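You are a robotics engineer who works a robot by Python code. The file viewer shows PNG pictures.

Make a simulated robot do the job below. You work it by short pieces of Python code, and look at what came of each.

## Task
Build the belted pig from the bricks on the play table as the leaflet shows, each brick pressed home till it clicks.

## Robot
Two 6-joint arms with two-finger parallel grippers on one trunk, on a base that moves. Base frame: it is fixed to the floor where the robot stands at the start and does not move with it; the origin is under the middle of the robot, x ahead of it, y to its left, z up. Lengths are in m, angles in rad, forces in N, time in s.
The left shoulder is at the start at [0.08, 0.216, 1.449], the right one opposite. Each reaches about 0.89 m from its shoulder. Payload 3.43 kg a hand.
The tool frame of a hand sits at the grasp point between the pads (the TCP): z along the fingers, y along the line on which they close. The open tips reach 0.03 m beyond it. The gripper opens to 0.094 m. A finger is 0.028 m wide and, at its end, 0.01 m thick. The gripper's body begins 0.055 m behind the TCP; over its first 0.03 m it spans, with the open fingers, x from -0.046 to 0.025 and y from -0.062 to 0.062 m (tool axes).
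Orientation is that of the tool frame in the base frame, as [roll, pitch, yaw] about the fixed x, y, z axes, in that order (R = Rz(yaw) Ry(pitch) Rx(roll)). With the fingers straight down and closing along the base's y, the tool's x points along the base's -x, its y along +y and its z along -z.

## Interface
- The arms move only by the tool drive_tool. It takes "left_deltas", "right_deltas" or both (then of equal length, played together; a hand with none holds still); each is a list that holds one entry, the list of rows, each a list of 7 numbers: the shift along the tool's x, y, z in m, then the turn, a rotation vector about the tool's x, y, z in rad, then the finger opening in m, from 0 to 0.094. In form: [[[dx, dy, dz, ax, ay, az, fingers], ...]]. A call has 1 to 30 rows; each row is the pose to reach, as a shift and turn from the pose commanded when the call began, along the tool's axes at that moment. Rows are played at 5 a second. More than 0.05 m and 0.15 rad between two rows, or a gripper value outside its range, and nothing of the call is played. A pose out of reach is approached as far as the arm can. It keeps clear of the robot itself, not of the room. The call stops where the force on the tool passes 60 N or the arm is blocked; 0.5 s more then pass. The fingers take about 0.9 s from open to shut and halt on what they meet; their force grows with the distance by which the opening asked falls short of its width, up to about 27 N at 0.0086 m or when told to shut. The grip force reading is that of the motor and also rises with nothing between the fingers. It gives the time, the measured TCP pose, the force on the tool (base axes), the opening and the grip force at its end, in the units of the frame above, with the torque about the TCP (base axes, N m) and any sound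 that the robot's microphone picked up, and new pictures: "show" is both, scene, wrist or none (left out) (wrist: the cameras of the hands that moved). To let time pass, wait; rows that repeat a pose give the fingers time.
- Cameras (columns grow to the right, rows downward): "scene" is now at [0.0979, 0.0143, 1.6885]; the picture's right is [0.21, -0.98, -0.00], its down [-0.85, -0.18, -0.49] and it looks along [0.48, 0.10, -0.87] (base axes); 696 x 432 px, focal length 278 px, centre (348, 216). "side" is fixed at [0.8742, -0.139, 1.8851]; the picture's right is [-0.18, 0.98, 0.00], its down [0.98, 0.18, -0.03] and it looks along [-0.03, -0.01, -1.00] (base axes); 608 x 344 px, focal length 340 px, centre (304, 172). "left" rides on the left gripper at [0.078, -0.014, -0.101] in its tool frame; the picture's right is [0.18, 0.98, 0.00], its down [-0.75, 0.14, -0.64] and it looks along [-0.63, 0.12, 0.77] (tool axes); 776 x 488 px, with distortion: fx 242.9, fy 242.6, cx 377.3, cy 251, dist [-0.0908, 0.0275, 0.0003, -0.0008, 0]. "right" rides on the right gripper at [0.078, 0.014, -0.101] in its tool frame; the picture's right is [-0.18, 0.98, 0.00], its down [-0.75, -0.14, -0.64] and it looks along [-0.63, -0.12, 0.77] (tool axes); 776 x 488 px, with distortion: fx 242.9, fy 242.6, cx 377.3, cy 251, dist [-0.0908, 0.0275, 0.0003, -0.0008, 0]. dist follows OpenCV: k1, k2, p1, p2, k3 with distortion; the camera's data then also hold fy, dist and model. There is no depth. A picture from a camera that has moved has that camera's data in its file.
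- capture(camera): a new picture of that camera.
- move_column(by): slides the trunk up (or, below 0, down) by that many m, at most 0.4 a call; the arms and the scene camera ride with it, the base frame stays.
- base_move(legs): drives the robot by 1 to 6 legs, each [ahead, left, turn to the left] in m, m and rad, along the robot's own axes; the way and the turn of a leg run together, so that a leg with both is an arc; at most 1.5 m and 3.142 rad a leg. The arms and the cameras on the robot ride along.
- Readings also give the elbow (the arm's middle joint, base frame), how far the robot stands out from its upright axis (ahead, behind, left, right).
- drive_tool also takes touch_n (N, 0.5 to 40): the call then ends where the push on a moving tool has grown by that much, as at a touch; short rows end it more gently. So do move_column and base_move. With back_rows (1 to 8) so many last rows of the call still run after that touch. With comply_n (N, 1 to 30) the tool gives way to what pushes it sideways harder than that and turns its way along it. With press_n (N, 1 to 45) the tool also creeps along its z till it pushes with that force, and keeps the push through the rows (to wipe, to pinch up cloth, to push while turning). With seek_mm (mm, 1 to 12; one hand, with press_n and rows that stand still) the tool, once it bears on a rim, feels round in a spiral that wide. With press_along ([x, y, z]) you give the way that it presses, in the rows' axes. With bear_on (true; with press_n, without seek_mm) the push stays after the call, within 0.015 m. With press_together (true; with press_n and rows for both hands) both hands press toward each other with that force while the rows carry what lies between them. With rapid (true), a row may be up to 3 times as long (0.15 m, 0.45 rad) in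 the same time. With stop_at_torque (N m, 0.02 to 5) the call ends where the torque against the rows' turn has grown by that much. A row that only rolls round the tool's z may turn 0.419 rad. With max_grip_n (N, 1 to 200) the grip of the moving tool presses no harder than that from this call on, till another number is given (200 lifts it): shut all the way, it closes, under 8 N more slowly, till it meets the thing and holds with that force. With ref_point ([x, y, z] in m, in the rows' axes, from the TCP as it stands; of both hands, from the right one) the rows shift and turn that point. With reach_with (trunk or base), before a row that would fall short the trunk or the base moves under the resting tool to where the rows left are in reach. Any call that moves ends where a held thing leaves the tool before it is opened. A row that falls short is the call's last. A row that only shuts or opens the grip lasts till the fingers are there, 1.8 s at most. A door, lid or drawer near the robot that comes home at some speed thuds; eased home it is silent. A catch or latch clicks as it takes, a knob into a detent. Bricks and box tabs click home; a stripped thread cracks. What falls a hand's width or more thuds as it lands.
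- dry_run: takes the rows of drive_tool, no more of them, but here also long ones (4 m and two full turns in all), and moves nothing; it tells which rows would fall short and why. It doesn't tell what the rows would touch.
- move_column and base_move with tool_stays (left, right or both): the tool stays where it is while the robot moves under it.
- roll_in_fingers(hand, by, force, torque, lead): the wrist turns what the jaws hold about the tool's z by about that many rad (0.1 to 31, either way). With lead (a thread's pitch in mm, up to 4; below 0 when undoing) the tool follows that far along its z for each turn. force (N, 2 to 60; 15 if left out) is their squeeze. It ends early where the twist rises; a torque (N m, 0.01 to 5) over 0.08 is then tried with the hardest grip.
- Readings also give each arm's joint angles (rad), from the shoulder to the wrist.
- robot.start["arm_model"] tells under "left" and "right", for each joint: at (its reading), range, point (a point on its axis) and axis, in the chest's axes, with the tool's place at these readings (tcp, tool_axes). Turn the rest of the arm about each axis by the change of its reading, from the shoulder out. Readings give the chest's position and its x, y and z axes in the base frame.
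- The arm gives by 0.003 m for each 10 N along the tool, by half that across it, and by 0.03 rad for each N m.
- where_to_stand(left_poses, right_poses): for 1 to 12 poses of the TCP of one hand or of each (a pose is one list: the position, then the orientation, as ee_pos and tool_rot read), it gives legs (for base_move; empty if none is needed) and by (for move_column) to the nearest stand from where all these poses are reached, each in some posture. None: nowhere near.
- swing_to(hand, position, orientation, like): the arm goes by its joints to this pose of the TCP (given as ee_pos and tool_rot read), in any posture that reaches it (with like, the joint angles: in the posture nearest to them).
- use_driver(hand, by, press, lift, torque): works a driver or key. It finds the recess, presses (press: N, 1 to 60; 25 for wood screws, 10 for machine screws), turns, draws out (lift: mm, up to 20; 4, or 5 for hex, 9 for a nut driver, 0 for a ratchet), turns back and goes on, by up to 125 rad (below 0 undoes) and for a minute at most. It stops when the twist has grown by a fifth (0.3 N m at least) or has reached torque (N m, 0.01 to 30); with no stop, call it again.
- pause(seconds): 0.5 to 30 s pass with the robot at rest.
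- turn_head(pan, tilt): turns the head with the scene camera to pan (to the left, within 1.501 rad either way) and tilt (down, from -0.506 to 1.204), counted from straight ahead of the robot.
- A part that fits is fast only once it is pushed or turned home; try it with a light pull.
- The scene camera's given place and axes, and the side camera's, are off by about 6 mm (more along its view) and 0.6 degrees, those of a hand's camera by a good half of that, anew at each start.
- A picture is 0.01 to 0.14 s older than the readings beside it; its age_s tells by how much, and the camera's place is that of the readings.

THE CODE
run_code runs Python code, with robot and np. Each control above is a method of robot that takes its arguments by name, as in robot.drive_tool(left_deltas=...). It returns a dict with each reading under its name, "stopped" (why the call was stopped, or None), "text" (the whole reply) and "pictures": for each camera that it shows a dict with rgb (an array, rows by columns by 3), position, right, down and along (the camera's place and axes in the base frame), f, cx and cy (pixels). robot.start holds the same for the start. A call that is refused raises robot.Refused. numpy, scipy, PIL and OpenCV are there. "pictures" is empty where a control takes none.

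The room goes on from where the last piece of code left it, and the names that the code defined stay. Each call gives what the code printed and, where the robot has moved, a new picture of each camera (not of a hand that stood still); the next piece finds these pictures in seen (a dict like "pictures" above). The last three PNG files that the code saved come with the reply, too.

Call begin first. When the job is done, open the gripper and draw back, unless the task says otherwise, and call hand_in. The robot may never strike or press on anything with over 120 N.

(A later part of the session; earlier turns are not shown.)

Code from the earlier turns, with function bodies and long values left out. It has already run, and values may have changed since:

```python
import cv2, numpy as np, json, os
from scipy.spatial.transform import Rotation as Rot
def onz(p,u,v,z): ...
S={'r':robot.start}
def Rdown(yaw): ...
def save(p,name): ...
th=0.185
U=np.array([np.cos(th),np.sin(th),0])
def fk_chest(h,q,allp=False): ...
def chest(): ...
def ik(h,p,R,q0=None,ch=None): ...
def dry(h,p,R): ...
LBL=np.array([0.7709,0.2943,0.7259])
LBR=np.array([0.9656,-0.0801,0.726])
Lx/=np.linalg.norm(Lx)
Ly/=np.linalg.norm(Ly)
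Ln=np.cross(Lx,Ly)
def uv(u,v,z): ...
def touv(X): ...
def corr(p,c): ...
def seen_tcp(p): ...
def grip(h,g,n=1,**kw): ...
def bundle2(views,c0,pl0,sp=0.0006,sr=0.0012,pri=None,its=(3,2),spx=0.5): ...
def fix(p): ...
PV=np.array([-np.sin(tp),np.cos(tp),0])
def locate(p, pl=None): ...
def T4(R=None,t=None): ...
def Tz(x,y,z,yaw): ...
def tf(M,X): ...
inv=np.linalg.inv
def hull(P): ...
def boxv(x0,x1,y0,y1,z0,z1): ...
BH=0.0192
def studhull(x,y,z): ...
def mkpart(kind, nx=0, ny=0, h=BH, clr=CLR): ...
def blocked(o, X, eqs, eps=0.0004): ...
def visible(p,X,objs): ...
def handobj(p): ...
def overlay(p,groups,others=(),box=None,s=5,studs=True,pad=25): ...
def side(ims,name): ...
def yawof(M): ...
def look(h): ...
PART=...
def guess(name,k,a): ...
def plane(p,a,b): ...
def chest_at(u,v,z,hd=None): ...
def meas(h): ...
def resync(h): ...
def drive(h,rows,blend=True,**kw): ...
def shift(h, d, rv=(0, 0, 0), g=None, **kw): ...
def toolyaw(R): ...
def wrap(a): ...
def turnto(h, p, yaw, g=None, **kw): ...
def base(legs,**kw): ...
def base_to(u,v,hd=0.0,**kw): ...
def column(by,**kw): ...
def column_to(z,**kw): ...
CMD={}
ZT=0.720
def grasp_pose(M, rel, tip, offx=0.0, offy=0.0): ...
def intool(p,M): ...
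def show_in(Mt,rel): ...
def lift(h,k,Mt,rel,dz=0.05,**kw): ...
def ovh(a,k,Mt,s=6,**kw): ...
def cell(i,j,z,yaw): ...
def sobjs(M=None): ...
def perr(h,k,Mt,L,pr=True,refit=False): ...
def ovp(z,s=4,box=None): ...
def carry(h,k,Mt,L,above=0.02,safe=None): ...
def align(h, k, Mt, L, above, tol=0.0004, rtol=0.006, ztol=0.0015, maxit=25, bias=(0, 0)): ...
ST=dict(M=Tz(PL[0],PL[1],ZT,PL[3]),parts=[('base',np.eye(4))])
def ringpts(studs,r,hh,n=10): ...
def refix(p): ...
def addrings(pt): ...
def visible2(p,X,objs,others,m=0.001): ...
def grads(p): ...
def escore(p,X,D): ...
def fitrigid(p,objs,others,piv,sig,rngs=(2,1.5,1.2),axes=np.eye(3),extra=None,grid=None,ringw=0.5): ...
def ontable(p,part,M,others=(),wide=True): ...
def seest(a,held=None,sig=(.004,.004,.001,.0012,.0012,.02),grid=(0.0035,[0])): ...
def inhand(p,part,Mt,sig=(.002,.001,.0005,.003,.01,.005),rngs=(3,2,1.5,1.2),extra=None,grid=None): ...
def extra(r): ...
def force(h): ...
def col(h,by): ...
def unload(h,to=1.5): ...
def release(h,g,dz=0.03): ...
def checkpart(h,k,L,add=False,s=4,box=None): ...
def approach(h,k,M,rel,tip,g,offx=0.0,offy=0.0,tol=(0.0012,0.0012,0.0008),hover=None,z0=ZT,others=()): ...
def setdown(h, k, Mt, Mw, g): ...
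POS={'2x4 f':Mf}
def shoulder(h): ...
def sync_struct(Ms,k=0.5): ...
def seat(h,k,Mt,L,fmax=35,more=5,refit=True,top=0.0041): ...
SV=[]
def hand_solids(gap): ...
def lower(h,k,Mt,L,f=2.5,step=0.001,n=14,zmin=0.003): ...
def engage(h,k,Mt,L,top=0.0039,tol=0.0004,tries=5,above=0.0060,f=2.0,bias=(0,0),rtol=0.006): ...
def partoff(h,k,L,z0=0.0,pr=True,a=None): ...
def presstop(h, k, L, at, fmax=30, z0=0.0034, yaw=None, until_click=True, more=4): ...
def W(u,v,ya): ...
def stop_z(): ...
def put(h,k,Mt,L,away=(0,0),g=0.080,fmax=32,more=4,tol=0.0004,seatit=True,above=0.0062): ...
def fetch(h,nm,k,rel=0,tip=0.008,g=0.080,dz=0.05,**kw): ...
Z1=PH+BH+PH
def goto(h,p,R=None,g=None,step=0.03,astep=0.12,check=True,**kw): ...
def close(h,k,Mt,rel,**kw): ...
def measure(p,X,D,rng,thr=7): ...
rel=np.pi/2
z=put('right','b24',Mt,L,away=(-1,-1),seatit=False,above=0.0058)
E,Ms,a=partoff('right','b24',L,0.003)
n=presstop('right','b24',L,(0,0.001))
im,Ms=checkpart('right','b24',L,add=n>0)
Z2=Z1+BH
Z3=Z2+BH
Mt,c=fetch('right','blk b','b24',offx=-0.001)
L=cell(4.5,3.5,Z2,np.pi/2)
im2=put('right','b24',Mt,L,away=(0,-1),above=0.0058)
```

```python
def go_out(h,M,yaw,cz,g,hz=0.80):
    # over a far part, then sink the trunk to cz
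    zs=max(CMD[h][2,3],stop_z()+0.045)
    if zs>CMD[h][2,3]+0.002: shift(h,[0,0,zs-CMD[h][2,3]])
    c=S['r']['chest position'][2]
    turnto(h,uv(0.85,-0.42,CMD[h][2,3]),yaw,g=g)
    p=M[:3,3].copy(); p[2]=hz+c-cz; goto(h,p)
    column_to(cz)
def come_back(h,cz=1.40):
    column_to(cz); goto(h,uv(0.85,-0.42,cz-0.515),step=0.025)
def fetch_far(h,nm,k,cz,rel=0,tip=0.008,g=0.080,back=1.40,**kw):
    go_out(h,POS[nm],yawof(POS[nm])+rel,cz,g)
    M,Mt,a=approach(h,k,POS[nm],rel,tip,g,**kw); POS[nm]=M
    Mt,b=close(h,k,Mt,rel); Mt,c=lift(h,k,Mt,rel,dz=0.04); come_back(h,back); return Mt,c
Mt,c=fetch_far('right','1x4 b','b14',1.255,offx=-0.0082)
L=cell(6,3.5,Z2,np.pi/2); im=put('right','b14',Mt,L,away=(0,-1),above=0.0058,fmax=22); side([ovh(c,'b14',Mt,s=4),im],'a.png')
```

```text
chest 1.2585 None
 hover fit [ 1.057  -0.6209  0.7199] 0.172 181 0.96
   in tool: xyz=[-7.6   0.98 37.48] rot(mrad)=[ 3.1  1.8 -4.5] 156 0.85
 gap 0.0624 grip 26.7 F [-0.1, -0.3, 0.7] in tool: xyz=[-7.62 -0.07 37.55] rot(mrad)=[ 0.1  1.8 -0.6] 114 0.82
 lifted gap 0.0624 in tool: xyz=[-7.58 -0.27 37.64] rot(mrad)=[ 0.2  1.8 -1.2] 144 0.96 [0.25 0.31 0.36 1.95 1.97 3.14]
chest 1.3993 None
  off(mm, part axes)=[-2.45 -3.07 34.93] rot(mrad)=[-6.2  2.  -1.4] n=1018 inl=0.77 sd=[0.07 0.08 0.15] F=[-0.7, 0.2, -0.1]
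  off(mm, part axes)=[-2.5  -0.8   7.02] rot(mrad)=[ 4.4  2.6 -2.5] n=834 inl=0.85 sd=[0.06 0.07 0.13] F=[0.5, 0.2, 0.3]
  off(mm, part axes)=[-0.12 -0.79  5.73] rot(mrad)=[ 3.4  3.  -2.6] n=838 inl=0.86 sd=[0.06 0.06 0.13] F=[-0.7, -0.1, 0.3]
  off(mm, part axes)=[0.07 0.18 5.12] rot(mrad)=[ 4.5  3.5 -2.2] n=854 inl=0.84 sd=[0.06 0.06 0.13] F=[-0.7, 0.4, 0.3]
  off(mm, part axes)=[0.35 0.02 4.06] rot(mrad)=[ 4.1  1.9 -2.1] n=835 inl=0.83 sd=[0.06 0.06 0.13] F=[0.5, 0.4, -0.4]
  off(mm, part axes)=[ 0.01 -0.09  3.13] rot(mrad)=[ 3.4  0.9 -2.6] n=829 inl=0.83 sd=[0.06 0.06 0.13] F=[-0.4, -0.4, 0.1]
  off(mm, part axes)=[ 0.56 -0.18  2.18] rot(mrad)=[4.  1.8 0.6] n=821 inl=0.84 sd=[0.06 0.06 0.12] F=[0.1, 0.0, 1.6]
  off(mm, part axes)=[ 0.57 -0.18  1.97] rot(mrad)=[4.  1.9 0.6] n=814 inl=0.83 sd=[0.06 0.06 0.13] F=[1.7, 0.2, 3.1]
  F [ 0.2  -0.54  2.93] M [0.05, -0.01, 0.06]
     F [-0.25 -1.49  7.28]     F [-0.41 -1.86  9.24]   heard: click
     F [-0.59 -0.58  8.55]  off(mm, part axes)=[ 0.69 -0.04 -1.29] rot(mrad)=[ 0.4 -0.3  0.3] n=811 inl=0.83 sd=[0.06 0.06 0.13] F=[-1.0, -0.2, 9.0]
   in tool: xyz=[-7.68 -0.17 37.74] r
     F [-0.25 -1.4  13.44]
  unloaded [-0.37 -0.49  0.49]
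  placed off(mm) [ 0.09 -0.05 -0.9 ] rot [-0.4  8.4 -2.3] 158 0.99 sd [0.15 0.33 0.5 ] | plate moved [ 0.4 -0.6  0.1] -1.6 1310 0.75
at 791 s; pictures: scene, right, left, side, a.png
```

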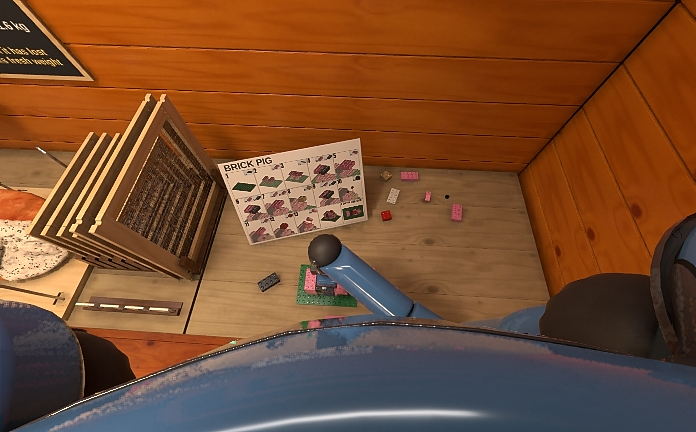

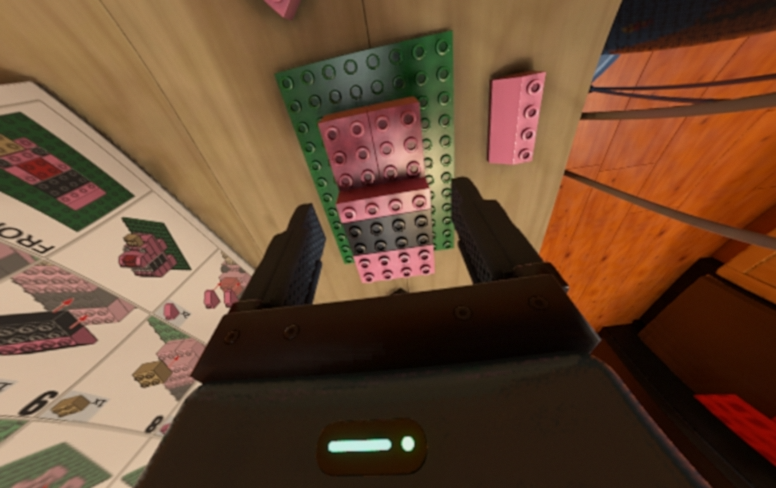

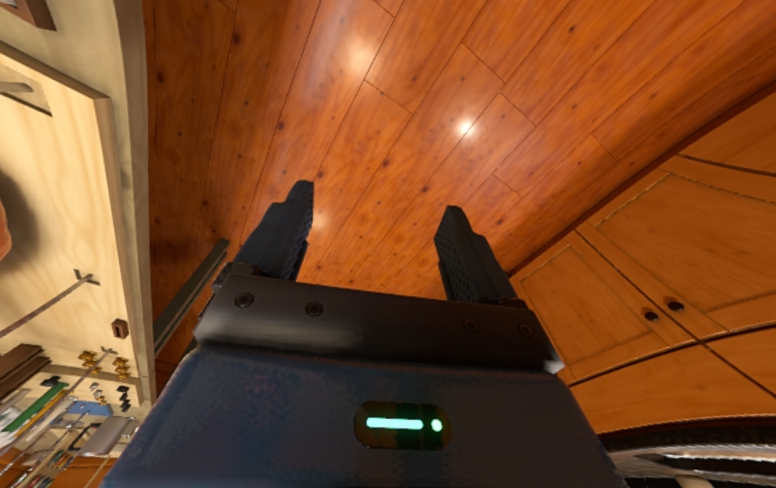

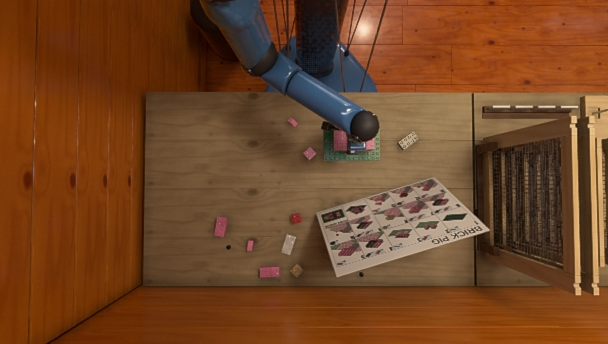

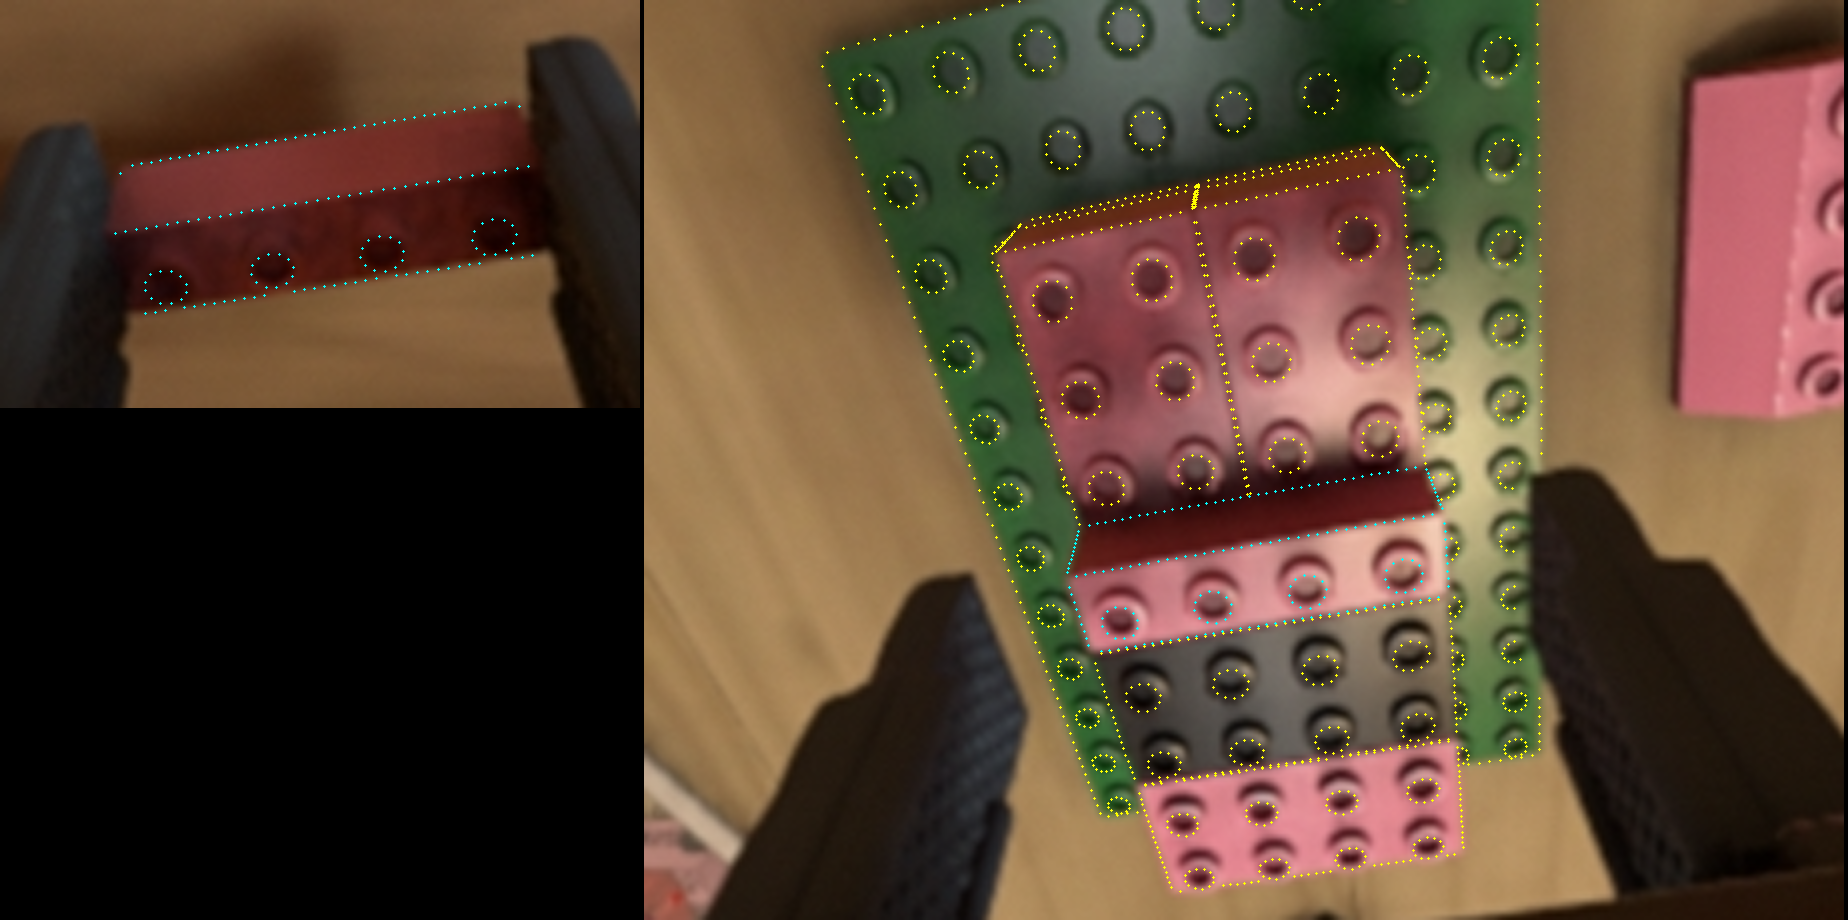

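```python
def boxpts(x0,x1,y0,y1,z0,z1,s=0.008):
    g=[np.linspace(a,b,max(2,int(np.ceil((b-a)/s))+1)) for a,b in((x0,x1),(y0,y1),(z0,z1))]
    P_=np.array(np.meshgrid(*g)).reshape(3,-1).T
    on=(P_==[x0,y0,z0]).any(1)|(P_==[x1,y1,z1]).any(1); return P_[on]
def handpts(g):
    w=max(0.053,g/2+0.016)
    return dict(fingers=np.vstack([boxpts(-.014,.014,-g/2-.01,g/2+.01,0.003,0.03),boxpts(-.014,.014,-g/2-.016,g/2+.016,-.055,0.003)]),
        body=np.vstack([boxpts(-.046,.025,-w,w,-.085,-.055),boxpts(-.055,.04,-.053,.053,-.16,-.085)]),cam=boxpts(.053,.103,-.016,.044,-.13,-.085))
def sdbox(P_,M,half):
    q=np.abs(tf(inv(M),P_))-half; return np.linalg.norm(np.maximum(q,0),axis=1)+np.minimum(q.max(1),0)
LH=np.array([Ly[0],Ly[1],0]);LH/=np.linalg.norm(LH)
dL=onz(SV[3],605,151,ZT)-LBR; dL[2]=0; print('leaflet shift by hand camera',dL)
OBS=dict(board=(T4(np.array([Lx,Ly,Ln]).T,LBL+dL+Lx*.211+Ly*.149),np.array([.213,.152,.004])),
         foot=(T4(np.array([Lx,LH,[0,0,1]]).T,LBL+dL+Lx*.211+LH*.097+[0,0,-0.004]),np.array([.213,.099,.003])))
def armpts(h,q,ch=None):
    c,Rc=ch or chest(); _,_,pts=fk_chest(h,q,True); pts=[c+Rc@x for x in pts]; t=np.linspace(0,1,15)[:,None]
    return dict(wrist=(pts[5][None],0.048),fore=(pts[3]+(pts[5]-pts[3])*t,0.042),elbow=(pts[3][None],0.058),upper=(pts[1]+(pts[3]-pts[1])*t,0.06))
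def clearance(p,R,g,h='right',ch=None,q0=None,arm=True):
    parts={k:(tf(T4(R,p),v),0) for k,v in handpts(g).items()}; q,e=ik(h,p,R,q0=q0,ch=ch) if arm else (None,0)
    if arm: parts.update(armpts(h,q,ch))
    out={}
    for k,(P_,r) in parts.items():
        out['wall',k]=(1.180-P_@U).min()-r
        if k!='fingers': out['table',k]=(P_[:,2]-ZT).min()-r
        for o,(M,hf) in OBS.items(): out[o,k]=sdbox(P_,M,hf).min()-r
    return sorted([(round(v*1000),)+k for k,v in out.items()])[:4],q,round(e,4)
def tilted(M,rel,tip,tilt):
    R=Rdown(yawof(M)+rel)@Rot.from_euler('y',-tilt).as_matrix(); return M[:3,3]+[0,0,tip]-R[:,2]*0.03,R
c_,Rc_=chest()
for nm,tl in (('2x4 e',0),('2x4 e',0.26),('tan',0),('tan',0.44)):
    for cz in (1.25,1.3):
        p,R=tilted(POS[nm],0,0.010,tl); print(nm,tl,cz,touv(R[:,2]),clearance(p,R,0.08 if nm!='tan' else 0.048,ch=(np.r_[c_[:2],cz],Rc_),q0=[0,.7,0,1,0,-1.5,0]))
```

```text
leaflet shift by hand camera [-0.0066  0.0102  0.    ]
2x4 e 0 1.25 [ 0.  0. -1.] ([(-5, 'wall', 'body'), (8, 'wall', 'wrist'), (14, 'wall', 'fore'), (36, 'wall', 'fingers')], array([ 0.1414,  1.0403,  0.    ,  0.2179,  0.0002, -1.2469, -0.0246]), np.float64(0.0033))
2x4 e 0 1.3 [ 0.  0. -1.] ([(-5, 'wall', 'body'), (31, 'wall', 'wrist'), (36, 'wall', 'fingers'), (37, 'wall', 'fore')], array([ 0.1414,  0.968 ,  0.    ,  0.2178,  0.0002, -1.1205, -0.0246]), np.float64(0.02))
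2x4 e 0.26 1.25 [ 0.2568  0.0113 -0.9664] ([(26, 'wall', 'body'), (36, 'wall', 'fingers'), (64, 'wall', 'wrist'), (70, 'wall', 'fore')], array([ 0.1441,  0.6454,  0.    ,  0.9602,  0.0074, -1.3457, -0.0278]), np.float64(0.0))
2x4 e 0.26 1.3 [ 0.2568  0.0113 -0.9664] ([(26, 'wall', 'body'), (36, 'wall', 'fingers'), (64, 'wall', 'wrist'), (70, 'wall', 'fore')], array([ 0.144 ,  0.6867,  0.    ,  0.7264,  0.0078, -1.1533, -0.0294]), np.float64(0.0))
tan 0 1.25 [ 0.  0. -1.] ([(-20, 'wall', 'body'), (17, 'wall', 'wrist'), (18, 'wall', 'fingers'), (23, 'wall', 'fore')], array([-0.0065,  1.0417,  0.    ,  0.2179,  0.0002, -1.2381, -0.6244]), np.float64(0.0063))
tan 0 1.3 [ 0.  0. -1.] ([(-20, 'wall', 'body'), (18, 'wall', 'fingers'), (38, 'wall', 'wrist'), (44, 'wall', 'fore')], array([-0.0065,  0.9696,  0.    ,  0.2178,  0.0002, -1.1124, -0.6244]), np.float64(0.023))
tan 0.44 1.25 [ 0.2993  0.3031 -0.9048] ([(15, 'wall', 'body'), (23, 'wall', 'fingers'), (70, 'table', 'cam'), (76, 'table', 'body')], array([ 0.0995,  0.5981,  0.    ,  0.9979,  0.3021, -1.2719, -0.7724]), np.float64(0.0))
tan 0.44 1.3 [ 0.2993  0.3031 -0.9048] ([(15, 'wall', 'body'), (23, 'wall', 'fingers'), (70, 'table', 'cam'), (76, 'table', 'body')], array([ 0.0995,  0.6393,  0.    ,  0.7657,  0.3264, -1.0902, -0.8361]), np.float64(0.0))
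at 791 s; pictures: none, as the robot has not moved
```

```python
def relay(h,nm,k,tilt,g,dest,cz=1.28,rel=0,tip=0.010):
    M=POS[nm]; p,R=tilted(M,rel,tip,tilt); c=S['r']['chest position'][2]
    zs=max(CMD[h][2,3],stop_z()+0.045 if touv(CMD[h][:3,3])[1]>-0.3 else 0.81)
    if zs>CMD[h][2,3]+0.002: shift(h,[0,0,zs-CMD[h][2,3]])
    goto(h,uv(0.88,-0.42,zs),R,g=g)
    goto(h,p+[0,0,0.045+c-cz]-0.01*U,R)
    if abs(c-cz)>0.005: column_to(cz)
    goto(h,p+[0,0,0.035],R,step=0.01,touch_n=5)
    a=look(h); M,i=ontable(a,PART[k],M,wide=False); print(' fit',touv(M[:3,3]),round(yawof(M)-th,3),i['n'],round(i['inl'],2)); assert i['inl']>0.6
    M=Tz(M[0,3],M[1,3],ZT,yawof(M)); p,R=tilted(M,rel,tip,tilt)
    r=goto(h,p,R,step=0.008,touch_n=5); assert not r['stopped']
    r=grip(h,0.0); print(' gap',r[h+'_finger_gap'],r[h+'_wrist_force']); assert r[h+'_finger_gap']>0.01
    shift(h,np.array([0,0,0.045])-0.01*U,step=0.015)
    p,R=tilted(dest,rel,tip,tilt); goto(h,p+[0,0,0.045],R,step=0.025); goto(h,p+[0,0,0.005],R,step=0.015)
    r=goto(h,p-[0,0,0.005],R,step=0.001,touch_n=2.5); print(' gap',r[h+'_finger_gap'],r[h+'_wrist_force'])
    grip(h,g); shift(h,[0,0,0.045],step=0.015)
    a=look(h); M,i=ontable(a,PART[k],dest); print(' now',touv(M[:3,3]),round(yawof(M)-th,3),i['n'],round(i['inl'],2)); POS[nm]=Tz(M[0,3],M[1,3],ZT,yawof(M))
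relay('right','2x4 e','b24',0.26,0.080,W(0.86,-0.50,0))
relay('right','tan','b22',0.44,0.048,W(0.86,-0.38,0))
```

```text
chest 1.2811 None
 fit [ 1.1267 -0.4064  0.7201] 0.041 243 0.93
 gap 0.0626 [0.2, 0.6, 0.8]
goto right stopped stopped in row 7 (right hand): the force on the tool changed by as much as was asked; the commanded pose now lies on the row's line, as far along as the tool got err [-0.0001 -0.0008  0.0061] 0.005
 gap 0.0626 [0.8, -0.4, 0.8]
 now [ 0.8602 -0.5011  0.7202] -0.001 242 0.95
 fit [ 1.1235 -0.3169  0.72  ] 0.779 107 0.87
 gap 0.0308 [1.3, -1.0, 1.1]
goto right stopped stopped in row 8 (right hand): the force on the tool changed by as much as was asked; the commanded pose now lies on the row's line, as far along as the tool got err [0.0002 0.0013 0.0042] 0.005
 gap 0.0308 [0.7, -0.1, 0.5]
 now [ 0.8592 -0.3804  0.7202] -0.001 107 0.85
at 828 s; pictures: scene, right, left, side
```

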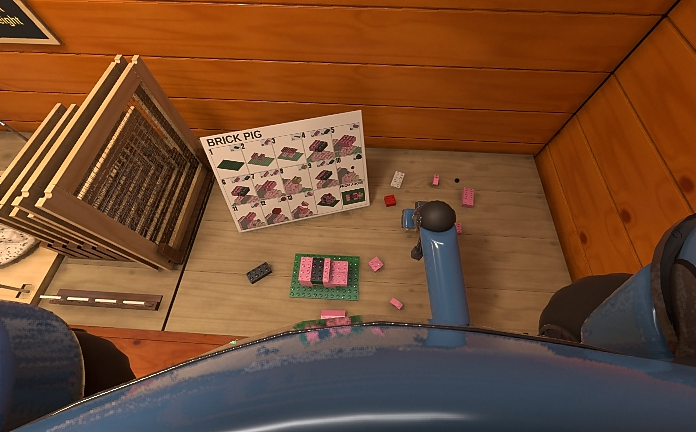

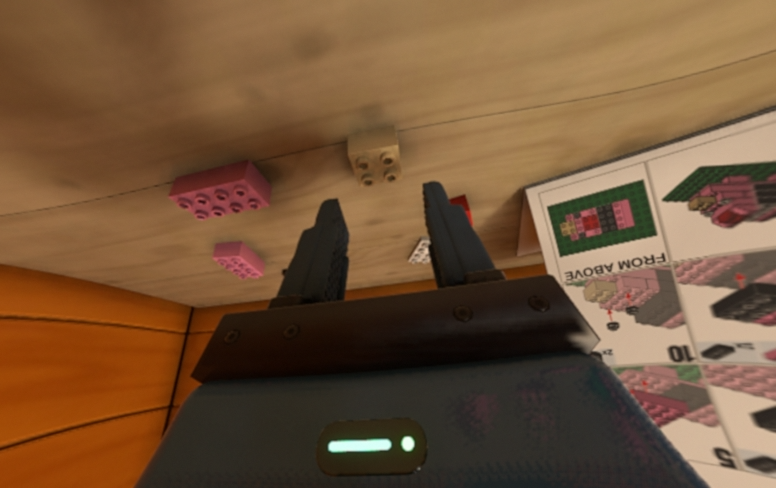

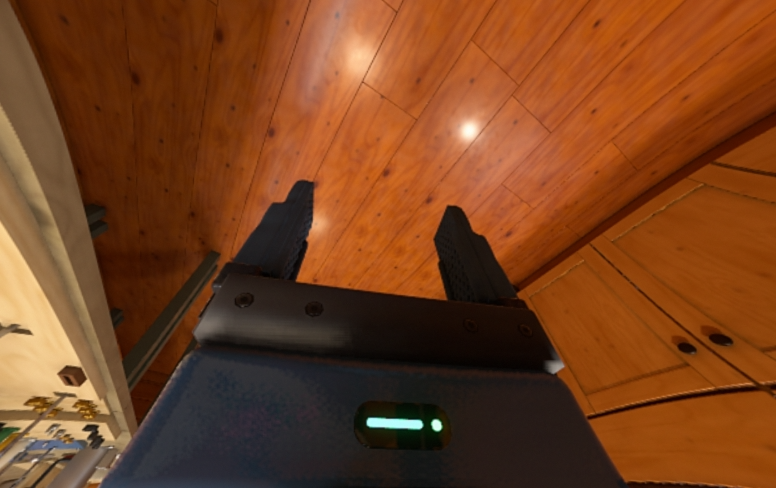

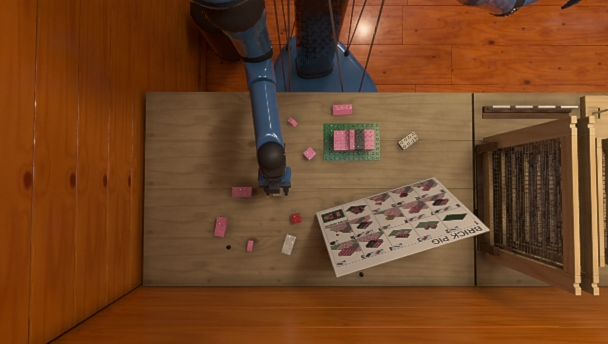

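```python
column_to(1.39)
goto('right',uv(0.86,-0.48,0.86),Rdown(th),g=0.08)
Mt,c=fetch('right','2x4 e','b24',offx=-0.001)
L=cell(7.5,3.5,Z2,np.pi/2); im=put('right','b24',Mt,L,away=(0,-1),above=0.0058); save(im,'a.png')
```

```text
chest 1.3902 None
 hover fit [ 0.8601 -0.501   0.7196] -0.004 255 1.0
   in tool: xyz=[ 0.51  0.34 37.91] rot(mrad)=[-3.7  3.8 -0.3] 246 0.96
   in tool: xyz=[-0.35  0.2  37.58] rot(mrad)=[-2.6  3.6 -0. ] 249 0.96
 gap 0.0627 grip 27.2 F [-0.4, 0.7, 0.3] in tool: xyz=[-0.79 -0.04 37.86] rot(mrad)=[-0.   3.1 -0.1] 199 0.96
 lifted gap 0.0627 in tool: xyz=[-1.01 -0.04 38.06] rot(mrad)=[-0.1  2.8  0.6] 194 0.9 [0.18 0.16 0.29 1.95 1.97 3.14]
  off(mm, part axes)=[-1.53 -0.72 33.77] rot(mrad)=[-3.   4.   1.9] n=802 inl=0.86 sd=[0.09 0.1  0.16] F=[0.2, 0.8, 0.3]
  off(mm, part axes)=[-2.75 -0.32  6.97] rot(mrad)=[-2.   3.8  0.1] n=738 inl=0.86 sd=[0.07 0.08 0.15] F=[0.0, 0.7, -0.2]
  off(mm, part axes)=[-0.22 -0.47  6.3 ] rot(mrad)=[-2.6  3.7 -0.3] n=743 inl=0.89 sd=[0.07 0.08 0.15] F=[0.7, -0.4, -0.6]
  off(mm, part axes)=[-0.27 -0.24  5.74] rot(mrad)=[-3.8  1.3 -1.2] n=743 inl=0.85 sd=[0.07 0.08 0.15] F=[-0.6, -0.8, 0.4]
  off(mm, part axes)=[ 0.13 -0.37  5.27] rot(mrad)=[-4.1  1.  -0.7] n=739 inl=0.85 sd=[0.07 0.08 0.15] F=[0.8, 0.1, 0.7]
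  off(mm, part axes)=[ 0.3  -0.44  4.02] rot(mrad)=[-3.   2.4 -0.3] n=729 inl=0.88 sd=[0.07 0.08 0.14] F=[-0.3, 0.0, 1.1]
  off(mm, part axes)=[-0.02  0.05  3.34] rot(mrad)=[-3.6  0.8  0.3] n=725 inl=0.83 sd=[0.07 0.08 0.14] F=[0.3, 0.5, 2.2]
  off(mm, part axes)=[-0.01  0.06  3.28] rot(mrad)=[-4.1  1.5  0.6] n=731 inl=0.84 sd=[0.06 0.08 0.14] F=[-0.3, 0.4, 4.0]
  F [-0.11 -0.78  3.52] M [-0.02, 0.04, 0.05]
     F [-0.02 -1.5   8.23]     F [-0.47 -2.62 13.6 ]     F [-0.87 -3.48 18.24]     F [-0.98 -3.78 17.54]   heard: click
     F [-0.26 -4.42 20.57]  off(mm, part axes)=[ 0.23 -0.1  -0.28] rot(mrad)=[-4.1  3.3  1.6] n=697 inl=0.85 sd=[0.06 0.08 0.14] F=[-0.5, -4.5, 21.0]
   in tool: xyz=[-1.19 -0.12 38.25] r
     F [-0.39 -4.6  23.17]
  unloaded [0.28 0.   0.41]
  placed off(mm) [-0.06 -0.06 -1.02] rot [-1.9 12.5 -3.7] 218 0.96 sd [0.14 0.26 0.39] | plate moved [ 0.1 -0.4  1.1] 0.3 1164 0.8
at 866 s; pictures: scene, right, left, side, a.png
```

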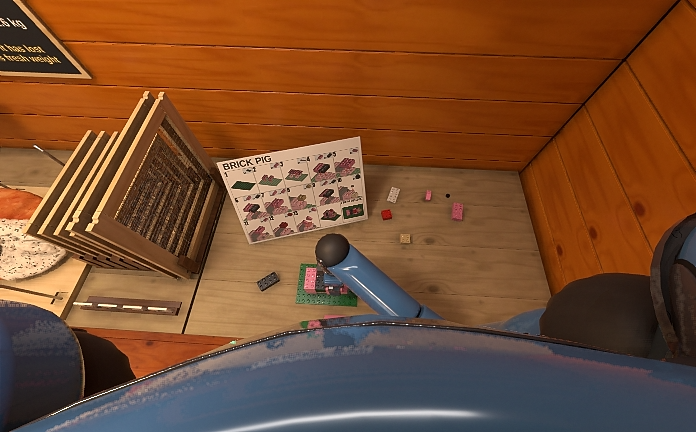

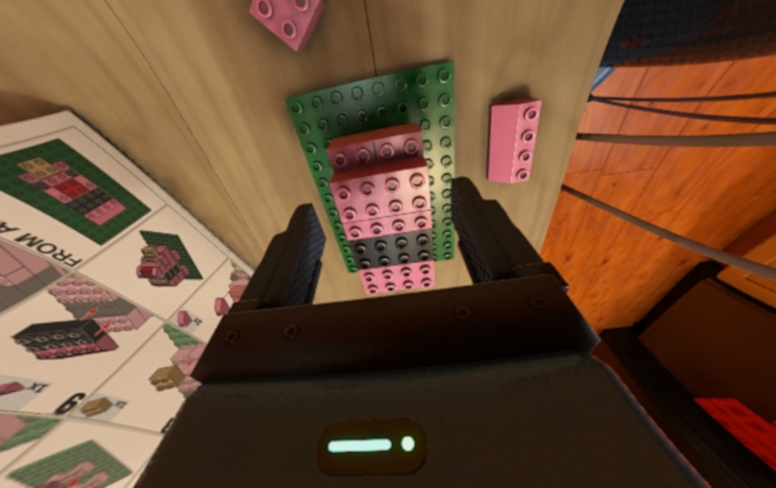

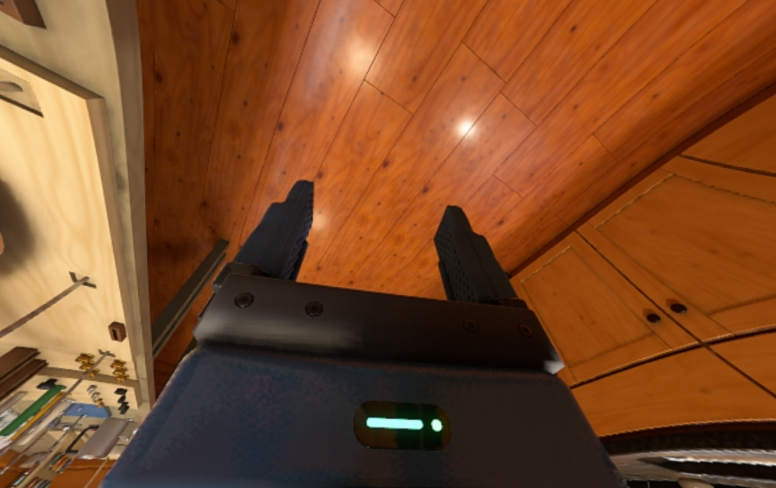

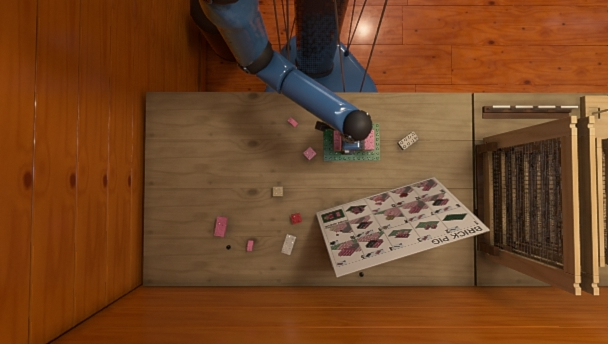

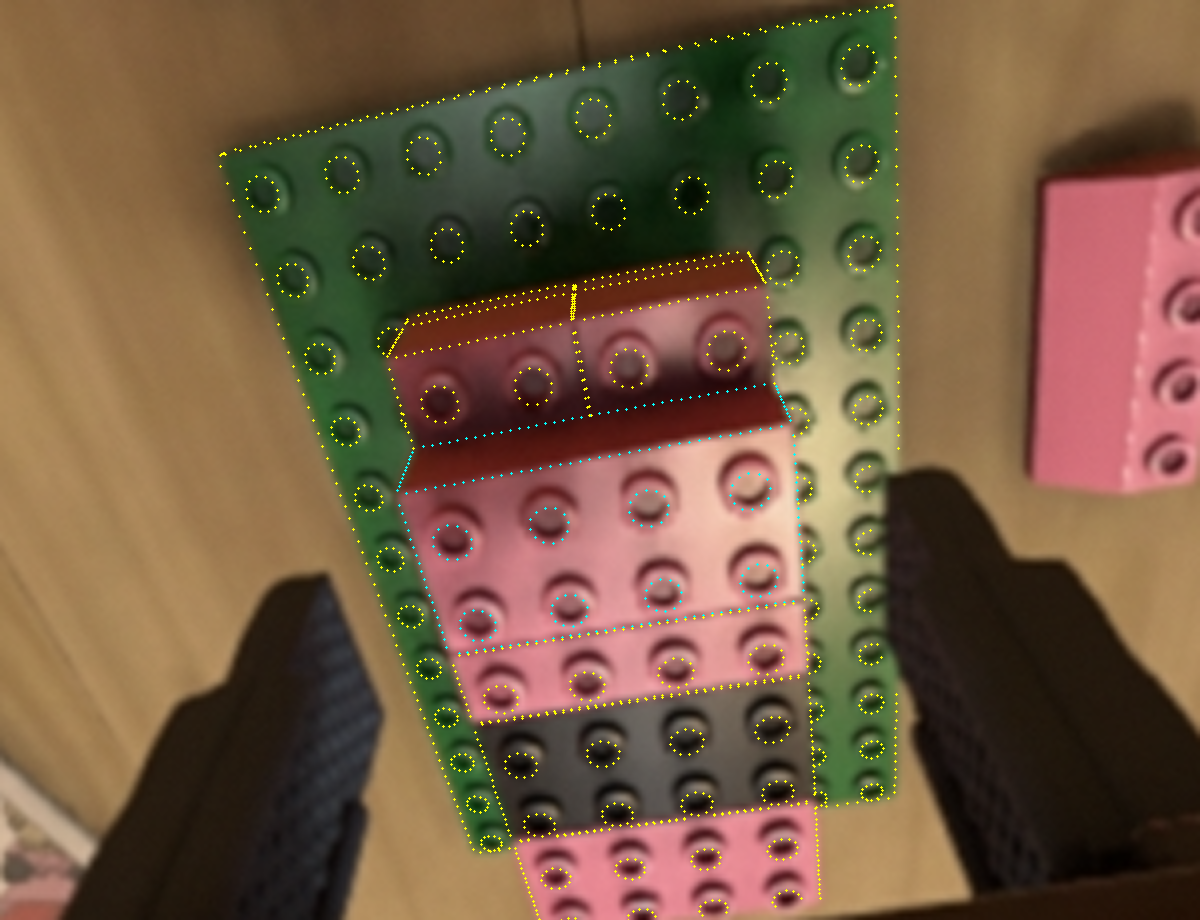

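```python
column_to(1.395)
Mt,c=fetch('right','tan','b22',offx=-0.0012,g=0.048,tip=0.0085)
L=cell(9.5,3.5,Z2,np.pi/2)
Tt=ST['M']@L@inv(Mt); shift('right',[0,0,0.04]); turnto('right',Tt[:3,3]+[0,0,0.038]-0.004*PV,toolyaw(Tt[:3,:3]))
a=look('right'); M_,i=inhand(a,PART['b22'],Mt); print(show_in(M_,0),i['n'],i['inl']); im0=ovh(a,'b22',M_,s=5)
Mt=M_
im=put('right','b22',Mt,L,away=(0,-1),above=0.0058,g=0.044,fmax=13,more=2.5); side([im0,im],'a.png')
```

```text
chest 1.3951 None
 hover fit [ 0.8593 -0.3794  0.7198] -0.006 123 0.97
   in tool: xyz=[-0.31 -0.88 37.34] rot(mrad)=[-3.9 -3.8 -4.7] 118 0.97
   in tool: xyz=[-1.27 -0.99 39.43] rot(mrad)=[-2.8 -4.2 -3.6] 119 0.92
   in tool: xyz=[-1.29 -0.6  38.33] rot(mrad)=[-3.  -6.4 -2.5] 121 0.98
 gap 0.0306 grip 27.6 F [-0.4, 0.2, 1.3] in tool: xyz=[-0.65  0.14 38.42] rot(mrad)=[-0.  -6.5 -0.1] 81 0.89
 lifted gap 0.0306 in tool: xyz=[-1.02  0.09 38.59] rot(mrad)=[-0.1 -6.5 -0. ] 94 0.81 [0.25 0.17 0.35 1.99 1.99 3.88]
in tool: xyz=[-1.06 -0.04 38.63] rot(mrad)=[-0.1 -6.5  0.3] 107 0.9345794392523364
  off(mm, part axes)=[-2.59  0.73 34.64] rot(mrad)=[ -6.8 -12.6  -0.1] n=535 inl=0.77 sd=[0.13 0.15 0.24] F=[-0.3, -0.1, -0.8]
  off(mm, part axes)=[-3.43  0.66  7.65] rot(mrad)=[1.2 5.  0.8] n=356 inl=0.84 sd=[0.13 0.14 0.28] F=[0.8, -0.3, -0.9]
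  off(mm, part axes)=[0.58 0.59 4.97] rot(mrad)=[1.1 6.6 0.6] n=385 inl=0.84 sd=[0.12 0.14 0.26] F=[-0.5, -1.0, 0.2]
  off(mm, part axes)=[ 0.59 -0.39  5.59] rot(mrad)=[1.4 7.3 0.5] n=398 inl=0.81 sd=[0.12 0.13 0.26] F=[0.5, -0.5, 0.4]
  off(mm, part axes)=[-0.22 -0.49  5.97] rot(mrad)=[0.6 5.4 0.4] n=394 inl=0.84 sd=[0.12 0.14 0.26] F=[-1.0, -0.7, 0.2]
  off(mm, part axes)=[ 0.1  -0.57  6.05] rot(mrad)=[0.6 5.3 0.2] n=393 inl=0.83 sd=[0.13 0.14 0.27] F=[0.3, -0.1, -0.1]
  off(mm, part axes)=[-0.66  0.32  6.37] rot(mrad)=[-0.1  5.6 -0.2] n=373 inl=0.83 sd=[0.12 0.14 0.26] F=[-0.6, 0.2, 0.5]
  off(mm, part axes)=[-1.02 -0.39  6.11] rot(mrad)=[-1.8  3.1 -0.4] n=371 inl=0.79 sd=[0.13 0.14 0.28] F=[0.2, 0.0, 0.3]
  off(mm, part axes)=[0.59 0.52 5.46] rot(mrad)=[-0.7  7.1 -0.1] n=383 inl=0.85 sd=[0.12 0.14 0.27] F=[0.5, 1.0, 0.0]
  off(mm, part axes)=[-0.33 -0.21  5.71] rot(mrad)=[0.3 4.  0.2] n=389 inl=0.82 sd=[0.13 0.14 0.26] F=[0.3, -0.8, -0.6]
  off(mm, part axes)=[-0.08 -0.23  4.17] rot(mrad)=[0.8 5.3 0. ] n=372 inl=0.80 sd=[0.12 0.14 0.26] F=[0.7, -0.4, -0.1]
  off(mm, part axes)=[0.3  0.16 2.92] rot(mrad)=[-0.1  7.7 -0.8] n=358 inl=0.82 sd=[0.13 0.14 0.27] F=[-0.4, 0.1, -0.3]
  off(mm, part axes)=[0.31 0.11 2.61] rot(mrad)=[-0.9  7.2 -1. ] n=361 inl=0.82 sd=[0.13 0.13 0.26] F=[0.5, -1.4, 2.4]
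  F [-0.2  -0.49  2.71] M [-0.05, 0.01, 0.03]
     F [-0.26 -1.61  5.89]   heard: click
     F [-0.2  -1.59  4.48]  off(mm, part axes)=[ 0.35  0.07 -0.31] rot(mrad)=[-0.   4.8 -0.7] n=356 inl=0.83 sd=[0.12 0.13 0.27] F=[-0.1, -1.3, 3.8]
   in tool: xyz=[-1.19 -0.07 38.78] r
     F [-0.25 -1.93  4.93]
  unloaded [ 0.47 -0.49  0.37]
  placed off(mm) [ 0.72  0.11 -0.77] rot [ 1.4  2.1 -3.8] 138 0.99 sd [0.17 0.32 0.76] | plate moved [-1.  -0.8 -0.1] 0.0 741 0.77
at 905 s; pictures: scene, right, left, side, a.png
```

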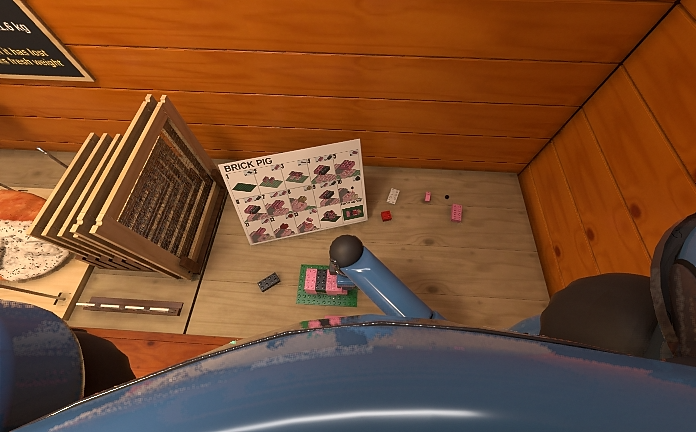

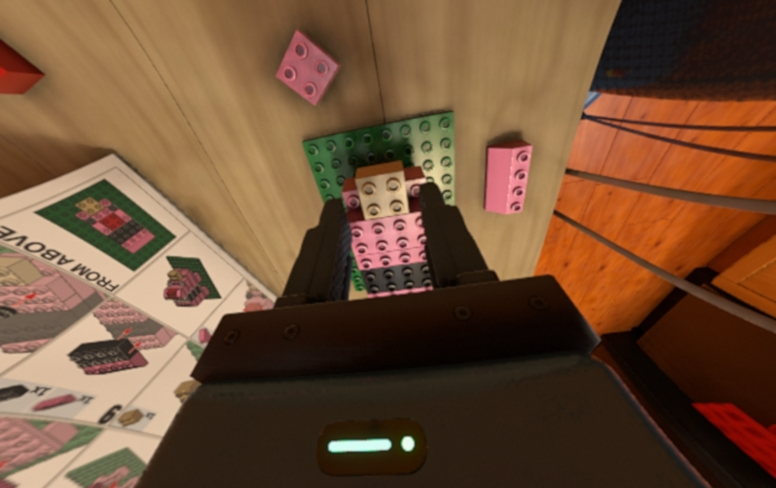

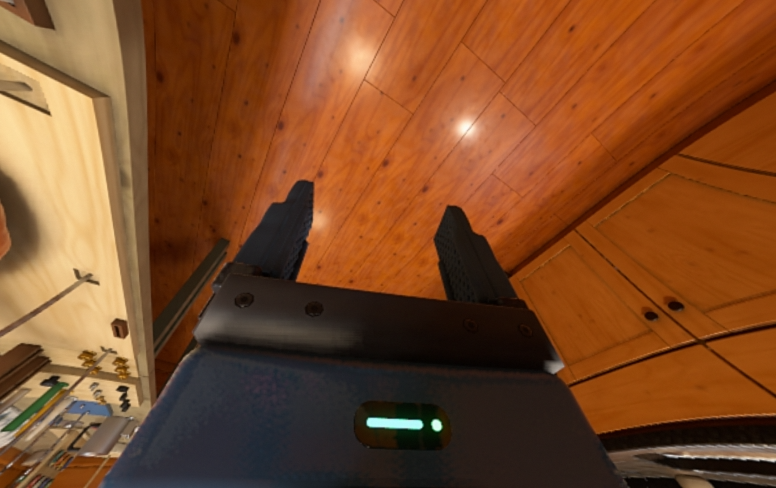

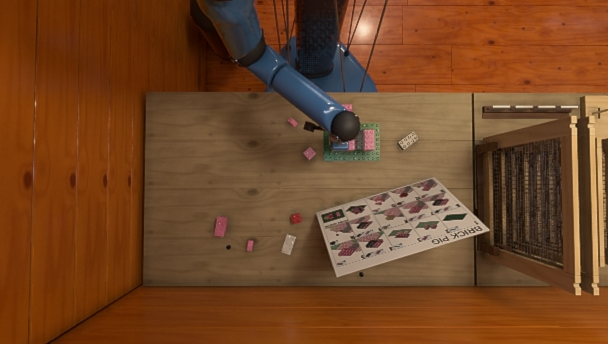

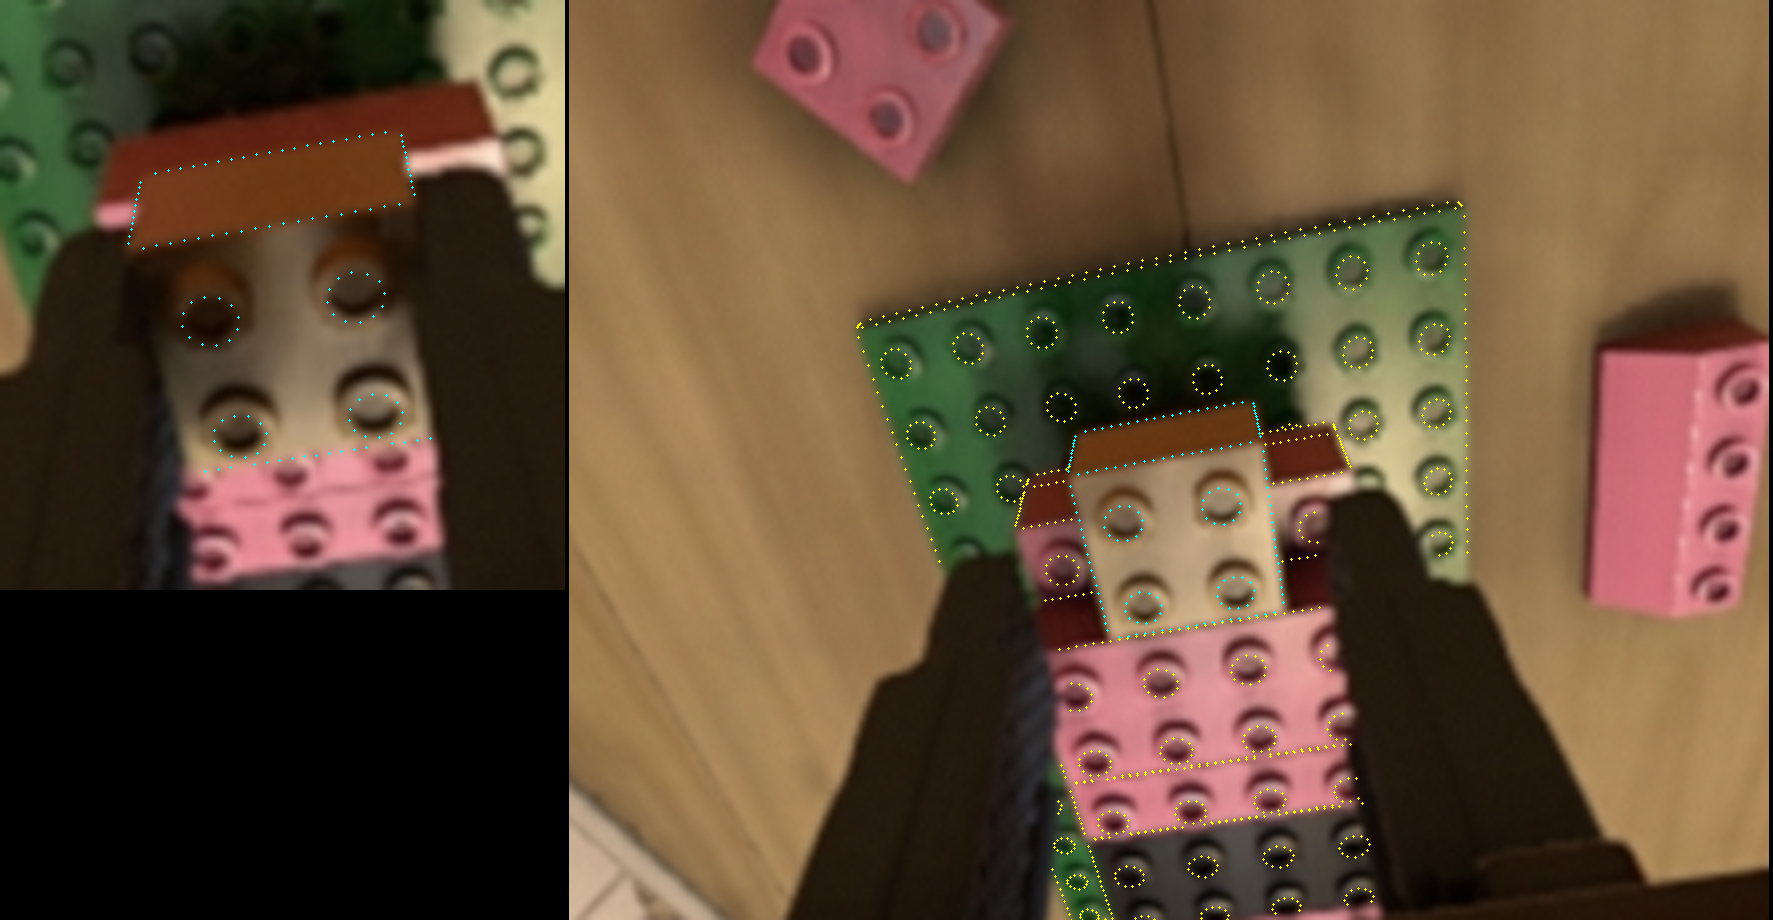

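```python
kk,Ls=ST['parts'].pop()
shift('right',[0,0,0.005]); turnto('right',CMD['right'][:3,3],yawof(ST['M']),g=0.0)
n=presstop('right','b22',Ls,(0.007,0),fmax=8,z0=0.0,yaw=yawof(ST['M']),until_click=False,more=0); ST['parts'].append((kk,Ls)); print('clicks',n)
shift('right',[0,0,0.03],g=0.08); column_to(1.43)
goto('right',uv(0.80,-0.42,0.90),Rdown(th))
r=base_to(0.27,-0.22,hd=0.166,touch_n=10); r=base_to(0.27,-0.10,hd=0.166,touch_n=10)
print(touv(CMD['right'][:3,3]))
print(dry('right',uv(0.583,-0.162,0.80),Rdown(th))); print(dry('right',uv(0.687,0.06,0.82),Rdown(th+0.65)))
```

```text
part off(mm) [ 0.15 -0.47 -0.48] rot [-4.4  2.7  5.7] 55 0.91 sd [0.67 0.39 1.54]
  part off(mm) [ 0.25 -0.27  0.06] rot [3.8 4.3 4.3] 57 0.95 sd [0.79 0.41 1.79]
  part off(mm) [ 0.21 -0.37 -0.16] rot [-4.5  5.   2. ] 56 0.8 sd [0.68 0.39 1.57]
     F [-0.06  0.13  0.33]
     F [ 0.12  0.2  -0.06]
     F [-0.05 -0.84  5.97]
     F [-0.4  -2.66 11.22]
clicks 0
chest 1.4292 None
base [ 0.2684 -0.2229] 0.164 None
base [ 0.2691 -0.1023] 0.16 None
[ 0.6839 -0.294   0.9038]
every row is in reach
every row is in reach
at 929 s; pictures: scene, right, left, side
```

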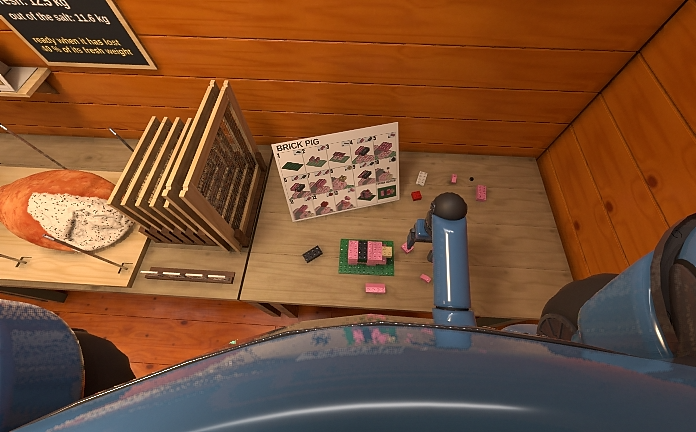

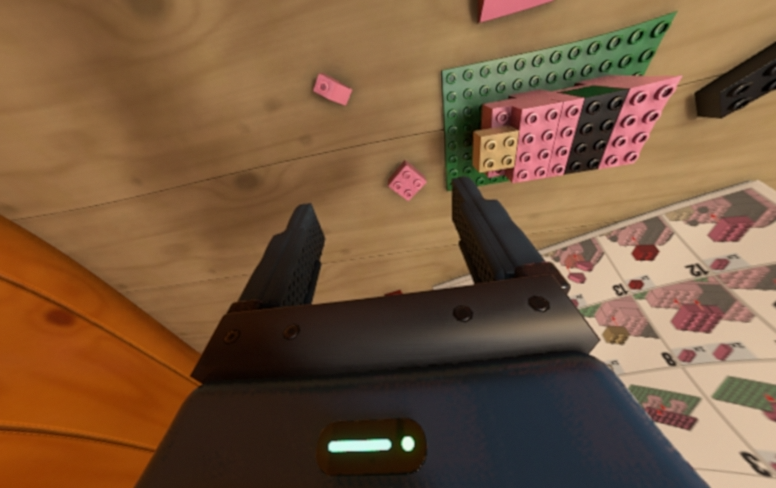

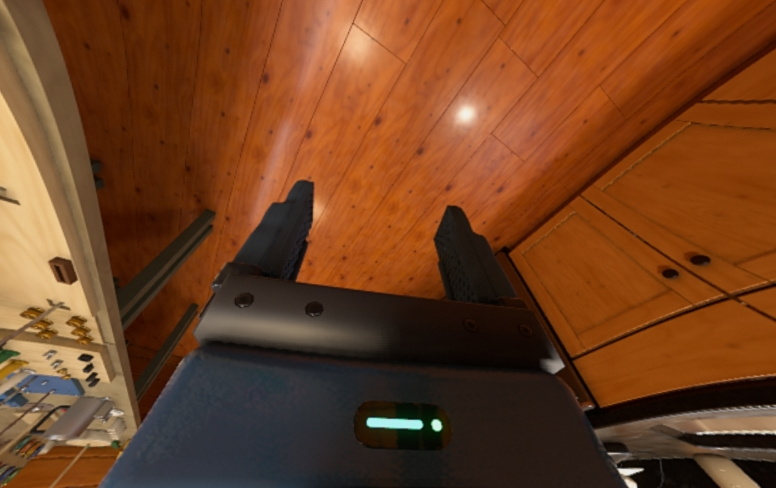

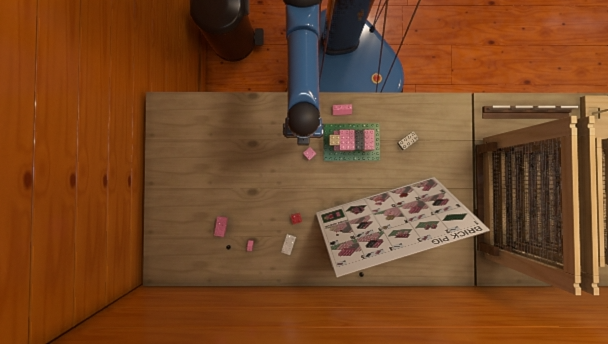

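```python
goto('right',uv(0.585,-0.2,0.86),Rdown(th)); column_to(1.41)
M,Mt,a=approach('right','s24',POS['slope'],0,0.0065,0.080)
Mt,b=close('right','s24',Mt,0)
Mt,c=lift('right','s24',Mt,0,dz=0.05)
side([overlay(a,[([(PART['s24'],M)],(0,255,255))],[handobj(a)],s=5),ovh(c,'s24',Mt,s=5)],'a.png')
```

```text
chest 1.4121 None
 hover fit [ 0.582  -0.1617  0.7196] 0.047 222 0.74
   in tool: xyz=[ 1.6   0.54 35.77] rot(mrad)=[-1.6 -0.7  0.9] 187 0.75
   in tool: xyz=[-0.56  0.3  36.37] rot(mrad)=[-4.3 -0.  -3.9] 172 0.73
 gap 0.0626 grip 26.9 F [0.8, 0.0, 0.9] in tool: xyz=[-0.72 -0.09 36.32] rot(mrad)=[ 0.1 -0.2 -0.7] 133 0.75
 lifted gap 0.0626 in tool: xyz=[-0.69 -0.09 36.22] rot(mrad)=[ 0.1 -0.1  0.4] 166 0.83 [0.17 0.13 0.32 1.97 1.96 3.2 ]
at 939 s; pictures: scene, right, left, side, a.png
```

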